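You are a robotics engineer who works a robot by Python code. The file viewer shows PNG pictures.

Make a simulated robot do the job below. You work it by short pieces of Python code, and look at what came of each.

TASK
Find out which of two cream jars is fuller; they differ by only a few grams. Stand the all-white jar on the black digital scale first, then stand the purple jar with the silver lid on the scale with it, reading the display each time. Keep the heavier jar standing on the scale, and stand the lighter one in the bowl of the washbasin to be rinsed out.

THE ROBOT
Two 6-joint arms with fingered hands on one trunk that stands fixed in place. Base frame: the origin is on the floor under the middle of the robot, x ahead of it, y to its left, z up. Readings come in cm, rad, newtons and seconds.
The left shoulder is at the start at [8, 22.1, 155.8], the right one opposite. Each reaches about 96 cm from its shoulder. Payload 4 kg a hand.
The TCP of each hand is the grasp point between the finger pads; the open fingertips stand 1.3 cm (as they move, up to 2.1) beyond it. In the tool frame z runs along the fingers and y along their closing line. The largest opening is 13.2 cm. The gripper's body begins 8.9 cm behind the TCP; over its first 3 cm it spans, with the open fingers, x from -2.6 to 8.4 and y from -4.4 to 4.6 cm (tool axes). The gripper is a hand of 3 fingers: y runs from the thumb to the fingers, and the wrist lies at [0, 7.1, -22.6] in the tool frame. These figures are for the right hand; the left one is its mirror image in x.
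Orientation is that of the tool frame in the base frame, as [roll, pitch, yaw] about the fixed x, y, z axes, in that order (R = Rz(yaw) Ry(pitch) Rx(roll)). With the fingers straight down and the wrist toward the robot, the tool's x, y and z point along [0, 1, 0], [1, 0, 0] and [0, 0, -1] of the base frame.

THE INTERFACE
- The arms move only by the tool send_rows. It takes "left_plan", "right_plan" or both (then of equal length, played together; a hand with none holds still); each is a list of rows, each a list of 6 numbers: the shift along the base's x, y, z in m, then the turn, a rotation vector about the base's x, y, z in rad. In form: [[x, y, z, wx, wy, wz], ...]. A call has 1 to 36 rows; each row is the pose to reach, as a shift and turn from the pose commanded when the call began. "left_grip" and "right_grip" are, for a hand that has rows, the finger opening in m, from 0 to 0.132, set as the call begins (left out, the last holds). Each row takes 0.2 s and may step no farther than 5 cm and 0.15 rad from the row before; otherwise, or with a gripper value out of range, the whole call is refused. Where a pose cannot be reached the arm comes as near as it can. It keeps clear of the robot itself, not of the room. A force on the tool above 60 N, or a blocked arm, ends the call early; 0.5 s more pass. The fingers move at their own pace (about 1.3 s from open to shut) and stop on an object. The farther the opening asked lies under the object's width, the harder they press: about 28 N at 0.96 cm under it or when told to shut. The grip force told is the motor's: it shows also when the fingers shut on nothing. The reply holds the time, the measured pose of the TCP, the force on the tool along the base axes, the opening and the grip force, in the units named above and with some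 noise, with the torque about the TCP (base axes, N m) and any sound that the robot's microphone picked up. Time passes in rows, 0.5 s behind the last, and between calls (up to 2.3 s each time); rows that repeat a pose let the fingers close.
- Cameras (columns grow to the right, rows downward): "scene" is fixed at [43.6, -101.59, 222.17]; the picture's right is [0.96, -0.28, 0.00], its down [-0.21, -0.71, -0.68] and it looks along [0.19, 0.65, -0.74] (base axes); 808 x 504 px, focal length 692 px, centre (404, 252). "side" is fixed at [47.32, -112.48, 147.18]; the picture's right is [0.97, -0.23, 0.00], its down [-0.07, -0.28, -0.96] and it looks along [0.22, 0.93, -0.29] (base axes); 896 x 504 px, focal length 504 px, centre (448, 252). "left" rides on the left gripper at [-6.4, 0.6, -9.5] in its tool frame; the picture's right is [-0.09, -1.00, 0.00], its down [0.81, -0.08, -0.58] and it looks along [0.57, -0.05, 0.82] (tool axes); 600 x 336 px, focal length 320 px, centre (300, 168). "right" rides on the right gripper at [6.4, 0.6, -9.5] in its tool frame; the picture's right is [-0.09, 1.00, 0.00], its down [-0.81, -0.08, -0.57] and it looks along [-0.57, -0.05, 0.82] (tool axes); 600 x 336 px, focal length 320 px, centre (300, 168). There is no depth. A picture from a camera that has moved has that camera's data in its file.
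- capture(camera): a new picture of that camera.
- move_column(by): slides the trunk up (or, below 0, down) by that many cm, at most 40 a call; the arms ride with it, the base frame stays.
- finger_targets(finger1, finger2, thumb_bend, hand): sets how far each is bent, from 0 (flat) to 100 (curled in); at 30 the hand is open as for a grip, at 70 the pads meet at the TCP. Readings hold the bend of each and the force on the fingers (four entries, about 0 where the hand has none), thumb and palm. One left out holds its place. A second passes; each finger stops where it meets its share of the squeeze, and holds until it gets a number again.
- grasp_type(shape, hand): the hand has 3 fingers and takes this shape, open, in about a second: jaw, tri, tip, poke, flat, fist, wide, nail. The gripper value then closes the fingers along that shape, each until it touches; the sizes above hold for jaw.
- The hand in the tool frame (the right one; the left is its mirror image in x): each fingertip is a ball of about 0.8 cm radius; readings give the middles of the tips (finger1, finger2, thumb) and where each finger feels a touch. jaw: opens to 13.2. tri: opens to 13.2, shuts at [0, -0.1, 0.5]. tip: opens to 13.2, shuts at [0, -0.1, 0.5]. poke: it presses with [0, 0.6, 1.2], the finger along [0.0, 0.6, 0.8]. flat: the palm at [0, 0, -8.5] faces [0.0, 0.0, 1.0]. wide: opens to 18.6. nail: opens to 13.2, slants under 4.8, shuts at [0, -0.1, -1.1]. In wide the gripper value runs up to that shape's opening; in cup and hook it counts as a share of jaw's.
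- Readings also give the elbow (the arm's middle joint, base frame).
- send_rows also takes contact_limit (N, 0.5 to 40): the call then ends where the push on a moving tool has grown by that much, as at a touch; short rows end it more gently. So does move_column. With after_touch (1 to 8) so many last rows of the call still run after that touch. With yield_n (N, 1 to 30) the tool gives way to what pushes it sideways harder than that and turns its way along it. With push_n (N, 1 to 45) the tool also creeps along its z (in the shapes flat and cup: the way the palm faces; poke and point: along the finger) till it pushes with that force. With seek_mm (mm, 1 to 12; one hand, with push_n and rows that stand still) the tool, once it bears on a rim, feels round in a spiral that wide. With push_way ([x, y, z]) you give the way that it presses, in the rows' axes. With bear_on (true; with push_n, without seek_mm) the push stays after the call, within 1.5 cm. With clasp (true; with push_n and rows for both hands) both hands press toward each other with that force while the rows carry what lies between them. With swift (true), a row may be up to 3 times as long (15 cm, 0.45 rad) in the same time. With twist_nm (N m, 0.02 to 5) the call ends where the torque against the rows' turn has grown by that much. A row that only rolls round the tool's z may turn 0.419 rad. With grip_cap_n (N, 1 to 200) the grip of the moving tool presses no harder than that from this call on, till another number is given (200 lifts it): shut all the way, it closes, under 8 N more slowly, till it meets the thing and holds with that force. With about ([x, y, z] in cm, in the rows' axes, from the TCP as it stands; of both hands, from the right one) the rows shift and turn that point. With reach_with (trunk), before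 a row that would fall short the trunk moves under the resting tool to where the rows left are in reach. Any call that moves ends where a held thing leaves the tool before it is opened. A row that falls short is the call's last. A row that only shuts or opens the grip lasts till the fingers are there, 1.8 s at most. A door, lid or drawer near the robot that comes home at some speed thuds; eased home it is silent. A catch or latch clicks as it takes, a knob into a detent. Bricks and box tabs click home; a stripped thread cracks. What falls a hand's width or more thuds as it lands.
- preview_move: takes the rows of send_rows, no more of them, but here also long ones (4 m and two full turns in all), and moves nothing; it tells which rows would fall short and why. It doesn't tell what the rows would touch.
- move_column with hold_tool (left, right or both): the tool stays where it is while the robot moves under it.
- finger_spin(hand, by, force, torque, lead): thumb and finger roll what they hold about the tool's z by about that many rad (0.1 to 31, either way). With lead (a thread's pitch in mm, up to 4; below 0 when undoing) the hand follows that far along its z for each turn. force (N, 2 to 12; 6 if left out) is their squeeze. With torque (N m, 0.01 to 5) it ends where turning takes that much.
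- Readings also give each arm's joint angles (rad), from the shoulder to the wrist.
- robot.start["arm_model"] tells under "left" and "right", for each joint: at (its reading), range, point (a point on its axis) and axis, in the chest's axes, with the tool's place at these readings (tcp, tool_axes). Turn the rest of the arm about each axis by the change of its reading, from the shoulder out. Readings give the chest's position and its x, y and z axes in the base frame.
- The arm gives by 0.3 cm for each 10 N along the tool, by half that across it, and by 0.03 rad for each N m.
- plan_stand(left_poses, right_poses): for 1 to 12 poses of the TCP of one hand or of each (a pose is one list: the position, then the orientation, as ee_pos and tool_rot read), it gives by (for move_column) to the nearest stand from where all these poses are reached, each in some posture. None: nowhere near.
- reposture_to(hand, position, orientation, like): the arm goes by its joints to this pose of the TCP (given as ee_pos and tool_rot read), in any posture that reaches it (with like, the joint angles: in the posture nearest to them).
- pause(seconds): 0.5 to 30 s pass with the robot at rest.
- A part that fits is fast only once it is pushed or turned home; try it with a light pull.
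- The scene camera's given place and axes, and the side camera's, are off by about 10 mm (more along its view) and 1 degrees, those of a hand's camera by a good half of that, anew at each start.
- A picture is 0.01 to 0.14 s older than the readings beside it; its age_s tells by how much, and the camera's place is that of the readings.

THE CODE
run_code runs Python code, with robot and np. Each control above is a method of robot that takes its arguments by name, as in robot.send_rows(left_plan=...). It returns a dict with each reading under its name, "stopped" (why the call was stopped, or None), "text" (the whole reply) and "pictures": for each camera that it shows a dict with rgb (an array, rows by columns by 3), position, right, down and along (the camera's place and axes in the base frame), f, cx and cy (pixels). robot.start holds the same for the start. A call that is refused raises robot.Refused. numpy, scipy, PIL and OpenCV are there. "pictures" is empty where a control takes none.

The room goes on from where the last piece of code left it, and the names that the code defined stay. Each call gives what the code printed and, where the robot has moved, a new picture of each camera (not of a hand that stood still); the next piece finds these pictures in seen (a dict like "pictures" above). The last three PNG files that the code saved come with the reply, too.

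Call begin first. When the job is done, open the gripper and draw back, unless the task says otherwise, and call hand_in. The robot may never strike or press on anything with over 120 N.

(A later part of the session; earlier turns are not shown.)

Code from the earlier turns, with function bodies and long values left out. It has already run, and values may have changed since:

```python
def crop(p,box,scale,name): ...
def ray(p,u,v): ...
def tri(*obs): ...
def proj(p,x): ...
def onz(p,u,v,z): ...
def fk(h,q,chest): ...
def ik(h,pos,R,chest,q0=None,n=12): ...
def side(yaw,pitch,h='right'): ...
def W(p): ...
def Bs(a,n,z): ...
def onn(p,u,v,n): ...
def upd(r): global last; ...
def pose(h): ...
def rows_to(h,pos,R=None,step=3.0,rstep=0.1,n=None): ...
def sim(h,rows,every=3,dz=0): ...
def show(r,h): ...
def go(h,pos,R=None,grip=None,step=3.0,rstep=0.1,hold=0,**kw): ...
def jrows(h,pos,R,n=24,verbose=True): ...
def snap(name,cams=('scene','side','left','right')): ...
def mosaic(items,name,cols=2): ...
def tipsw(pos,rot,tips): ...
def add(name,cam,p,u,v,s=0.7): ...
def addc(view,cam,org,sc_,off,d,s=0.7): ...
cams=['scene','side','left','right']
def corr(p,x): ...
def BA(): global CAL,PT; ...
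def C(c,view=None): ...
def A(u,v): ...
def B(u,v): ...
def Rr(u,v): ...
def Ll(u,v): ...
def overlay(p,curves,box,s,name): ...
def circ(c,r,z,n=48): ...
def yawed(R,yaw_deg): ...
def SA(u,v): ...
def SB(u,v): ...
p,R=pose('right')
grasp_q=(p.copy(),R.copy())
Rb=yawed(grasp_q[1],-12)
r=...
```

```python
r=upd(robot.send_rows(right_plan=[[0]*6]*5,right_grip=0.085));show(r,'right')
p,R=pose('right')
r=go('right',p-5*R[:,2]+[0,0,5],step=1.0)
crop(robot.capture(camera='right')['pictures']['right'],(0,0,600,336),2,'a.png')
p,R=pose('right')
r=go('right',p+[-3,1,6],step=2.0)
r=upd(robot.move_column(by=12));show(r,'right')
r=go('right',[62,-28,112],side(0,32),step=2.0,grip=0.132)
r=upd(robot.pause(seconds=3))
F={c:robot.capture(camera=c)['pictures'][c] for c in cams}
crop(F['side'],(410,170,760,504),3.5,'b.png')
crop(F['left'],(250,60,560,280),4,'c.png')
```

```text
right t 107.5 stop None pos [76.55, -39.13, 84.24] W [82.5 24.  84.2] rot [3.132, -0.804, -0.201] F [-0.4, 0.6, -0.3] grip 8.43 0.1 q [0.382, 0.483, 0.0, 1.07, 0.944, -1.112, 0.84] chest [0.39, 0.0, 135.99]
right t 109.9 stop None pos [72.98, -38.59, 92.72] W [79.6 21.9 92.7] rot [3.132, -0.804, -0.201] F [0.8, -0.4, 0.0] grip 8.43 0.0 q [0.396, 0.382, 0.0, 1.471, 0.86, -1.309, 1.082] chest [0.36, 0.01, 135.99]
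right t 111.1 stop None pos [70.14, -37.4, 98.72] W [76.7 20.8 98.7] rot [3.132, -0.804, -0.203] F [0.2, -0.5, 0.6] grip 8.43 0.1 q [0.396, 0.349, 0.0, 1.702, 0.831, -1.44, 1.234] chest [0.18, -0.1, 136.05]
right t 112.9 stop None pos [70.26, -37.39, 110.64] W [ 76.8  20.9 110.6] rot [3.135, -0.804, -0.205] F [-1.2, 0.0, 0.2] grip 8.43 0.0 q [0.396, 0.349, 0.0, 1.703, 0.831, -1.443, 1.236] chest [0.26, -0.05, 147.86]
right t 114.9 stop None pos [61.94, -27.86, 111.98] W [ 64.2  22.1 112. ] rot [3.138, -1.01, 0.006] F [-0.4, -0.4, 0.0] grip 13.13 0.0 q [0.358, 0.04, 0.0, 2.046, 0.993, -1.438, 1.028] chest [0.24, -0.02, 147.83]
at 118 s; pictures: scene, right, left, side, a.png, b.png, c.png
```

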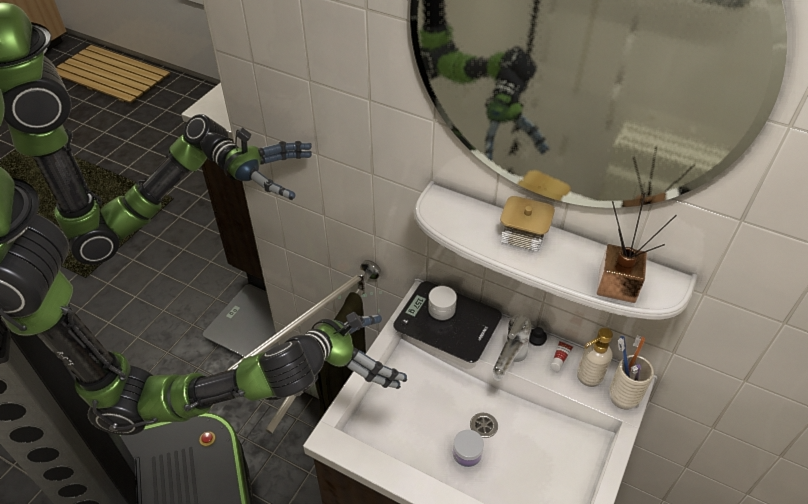

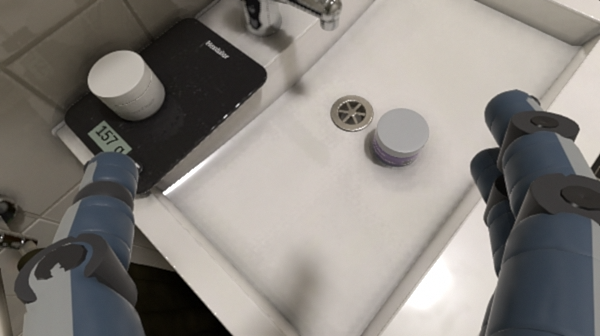

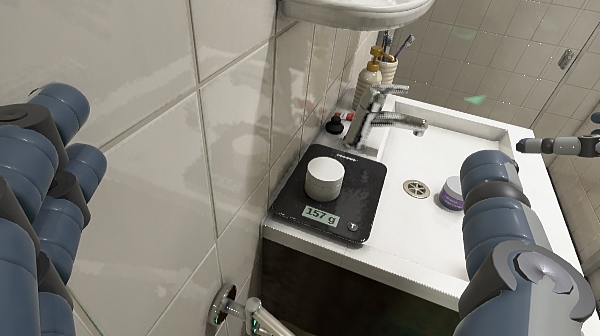

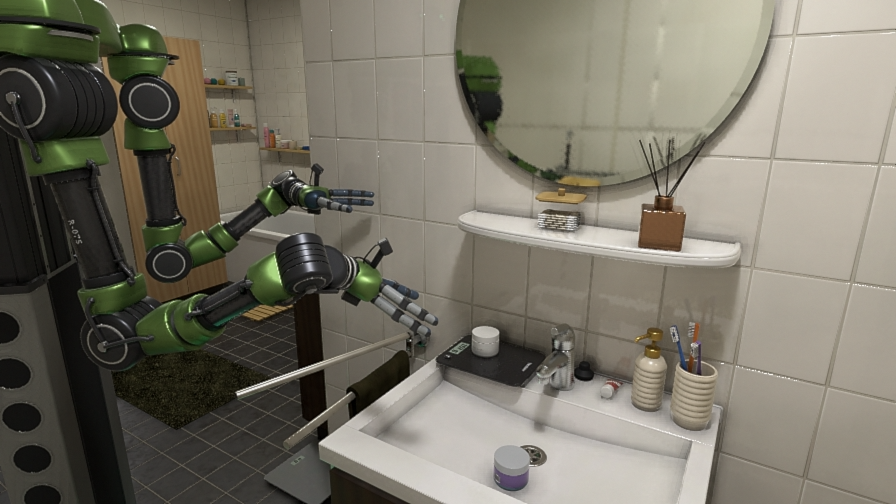

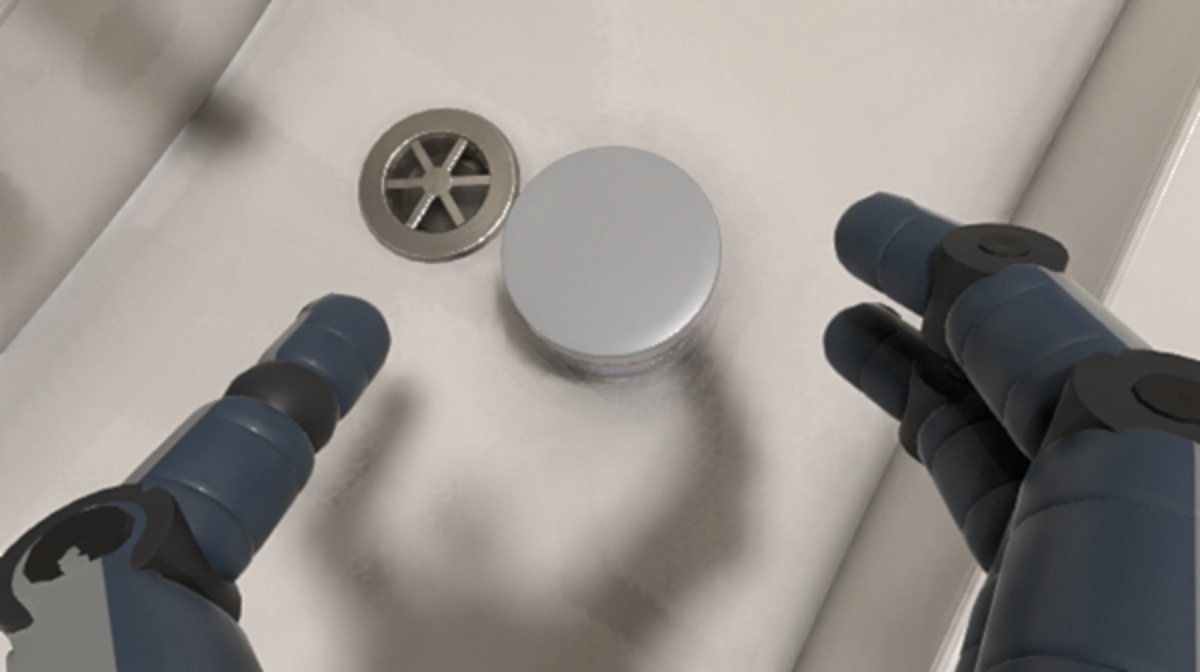

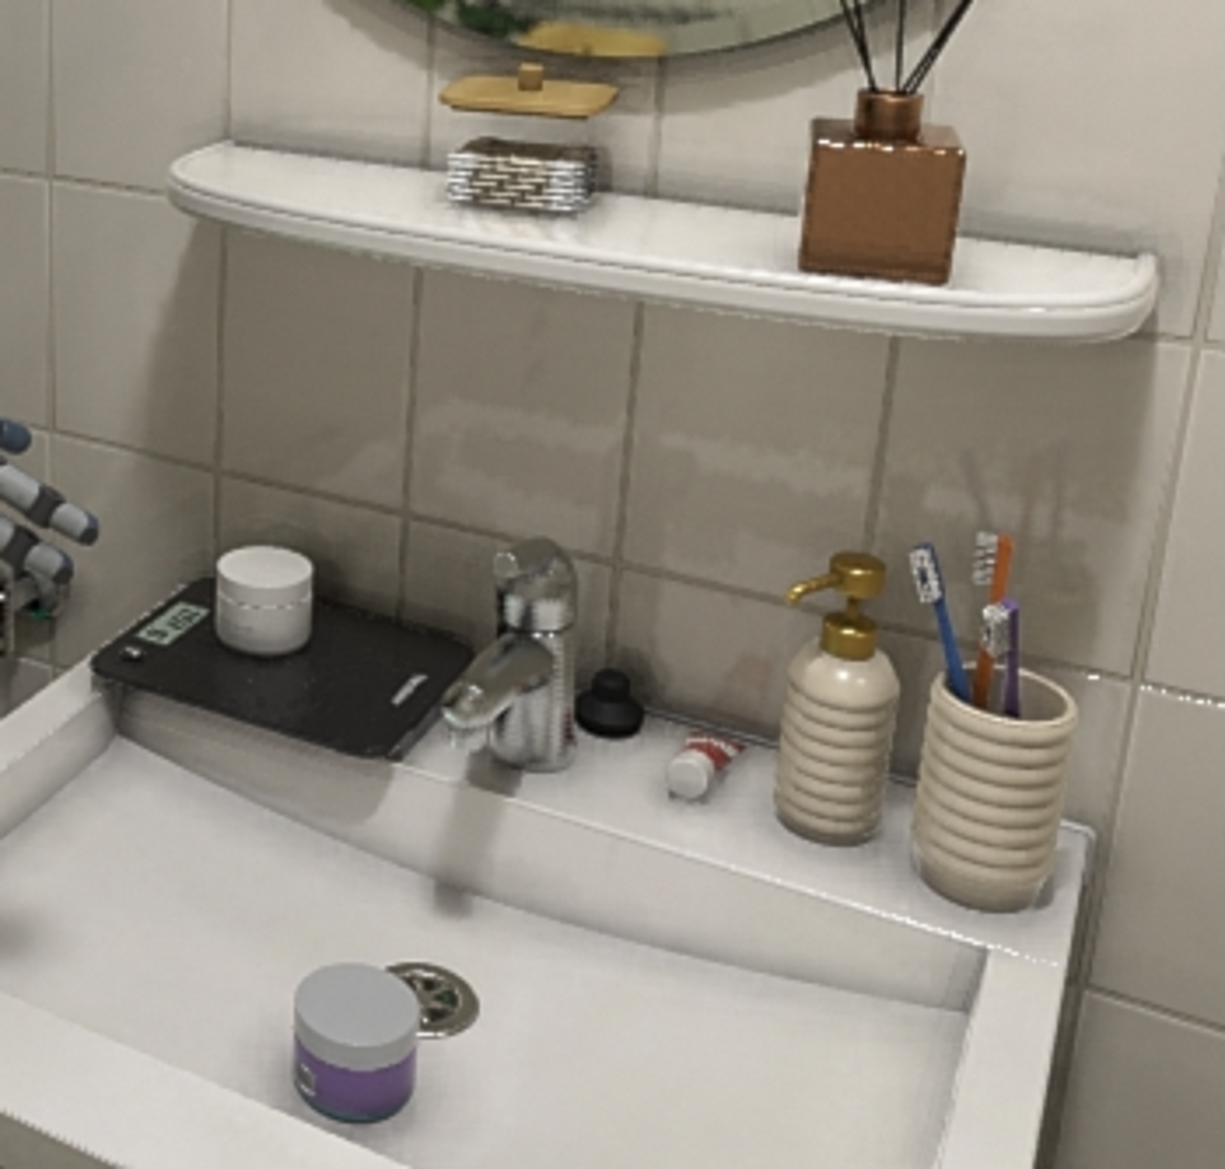

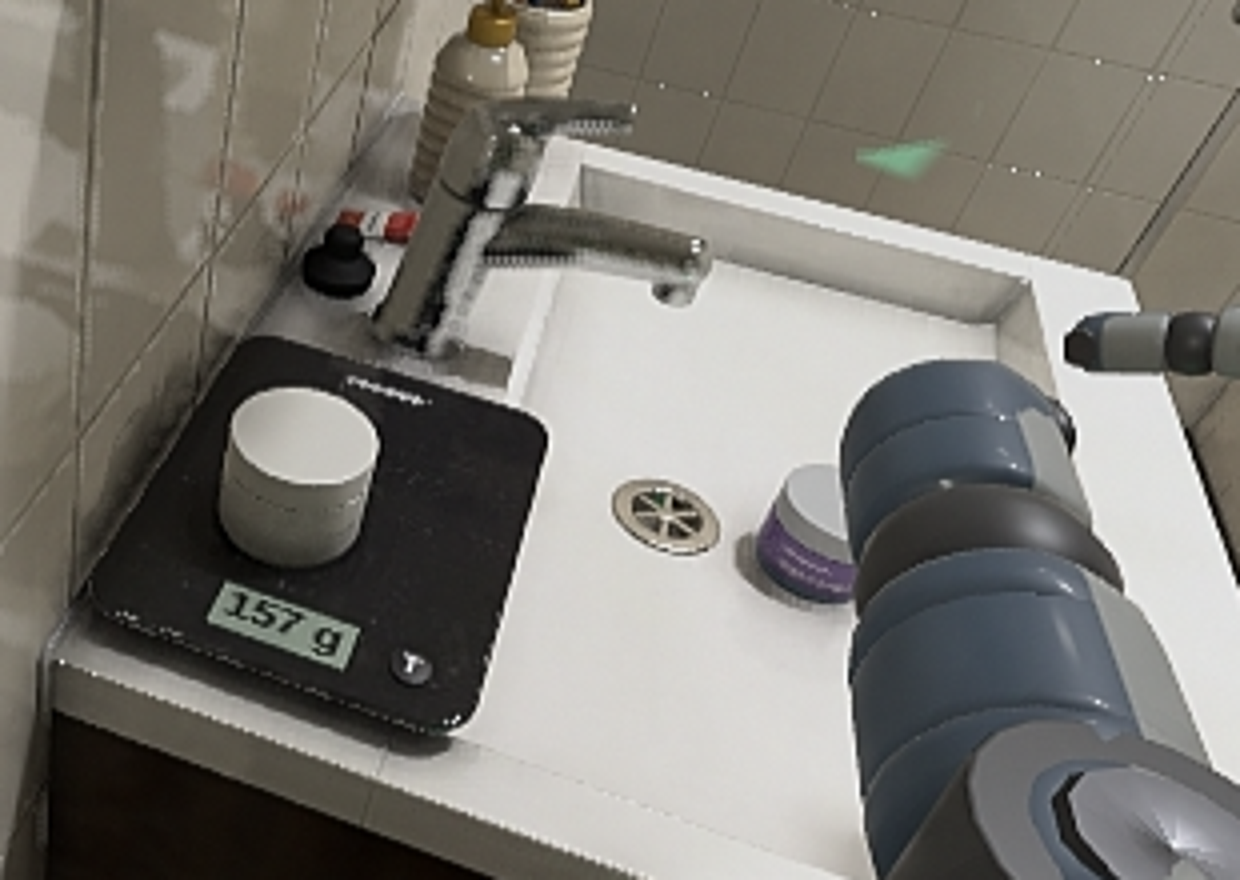

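Request:
hand_in()

```text
Handed in.
```

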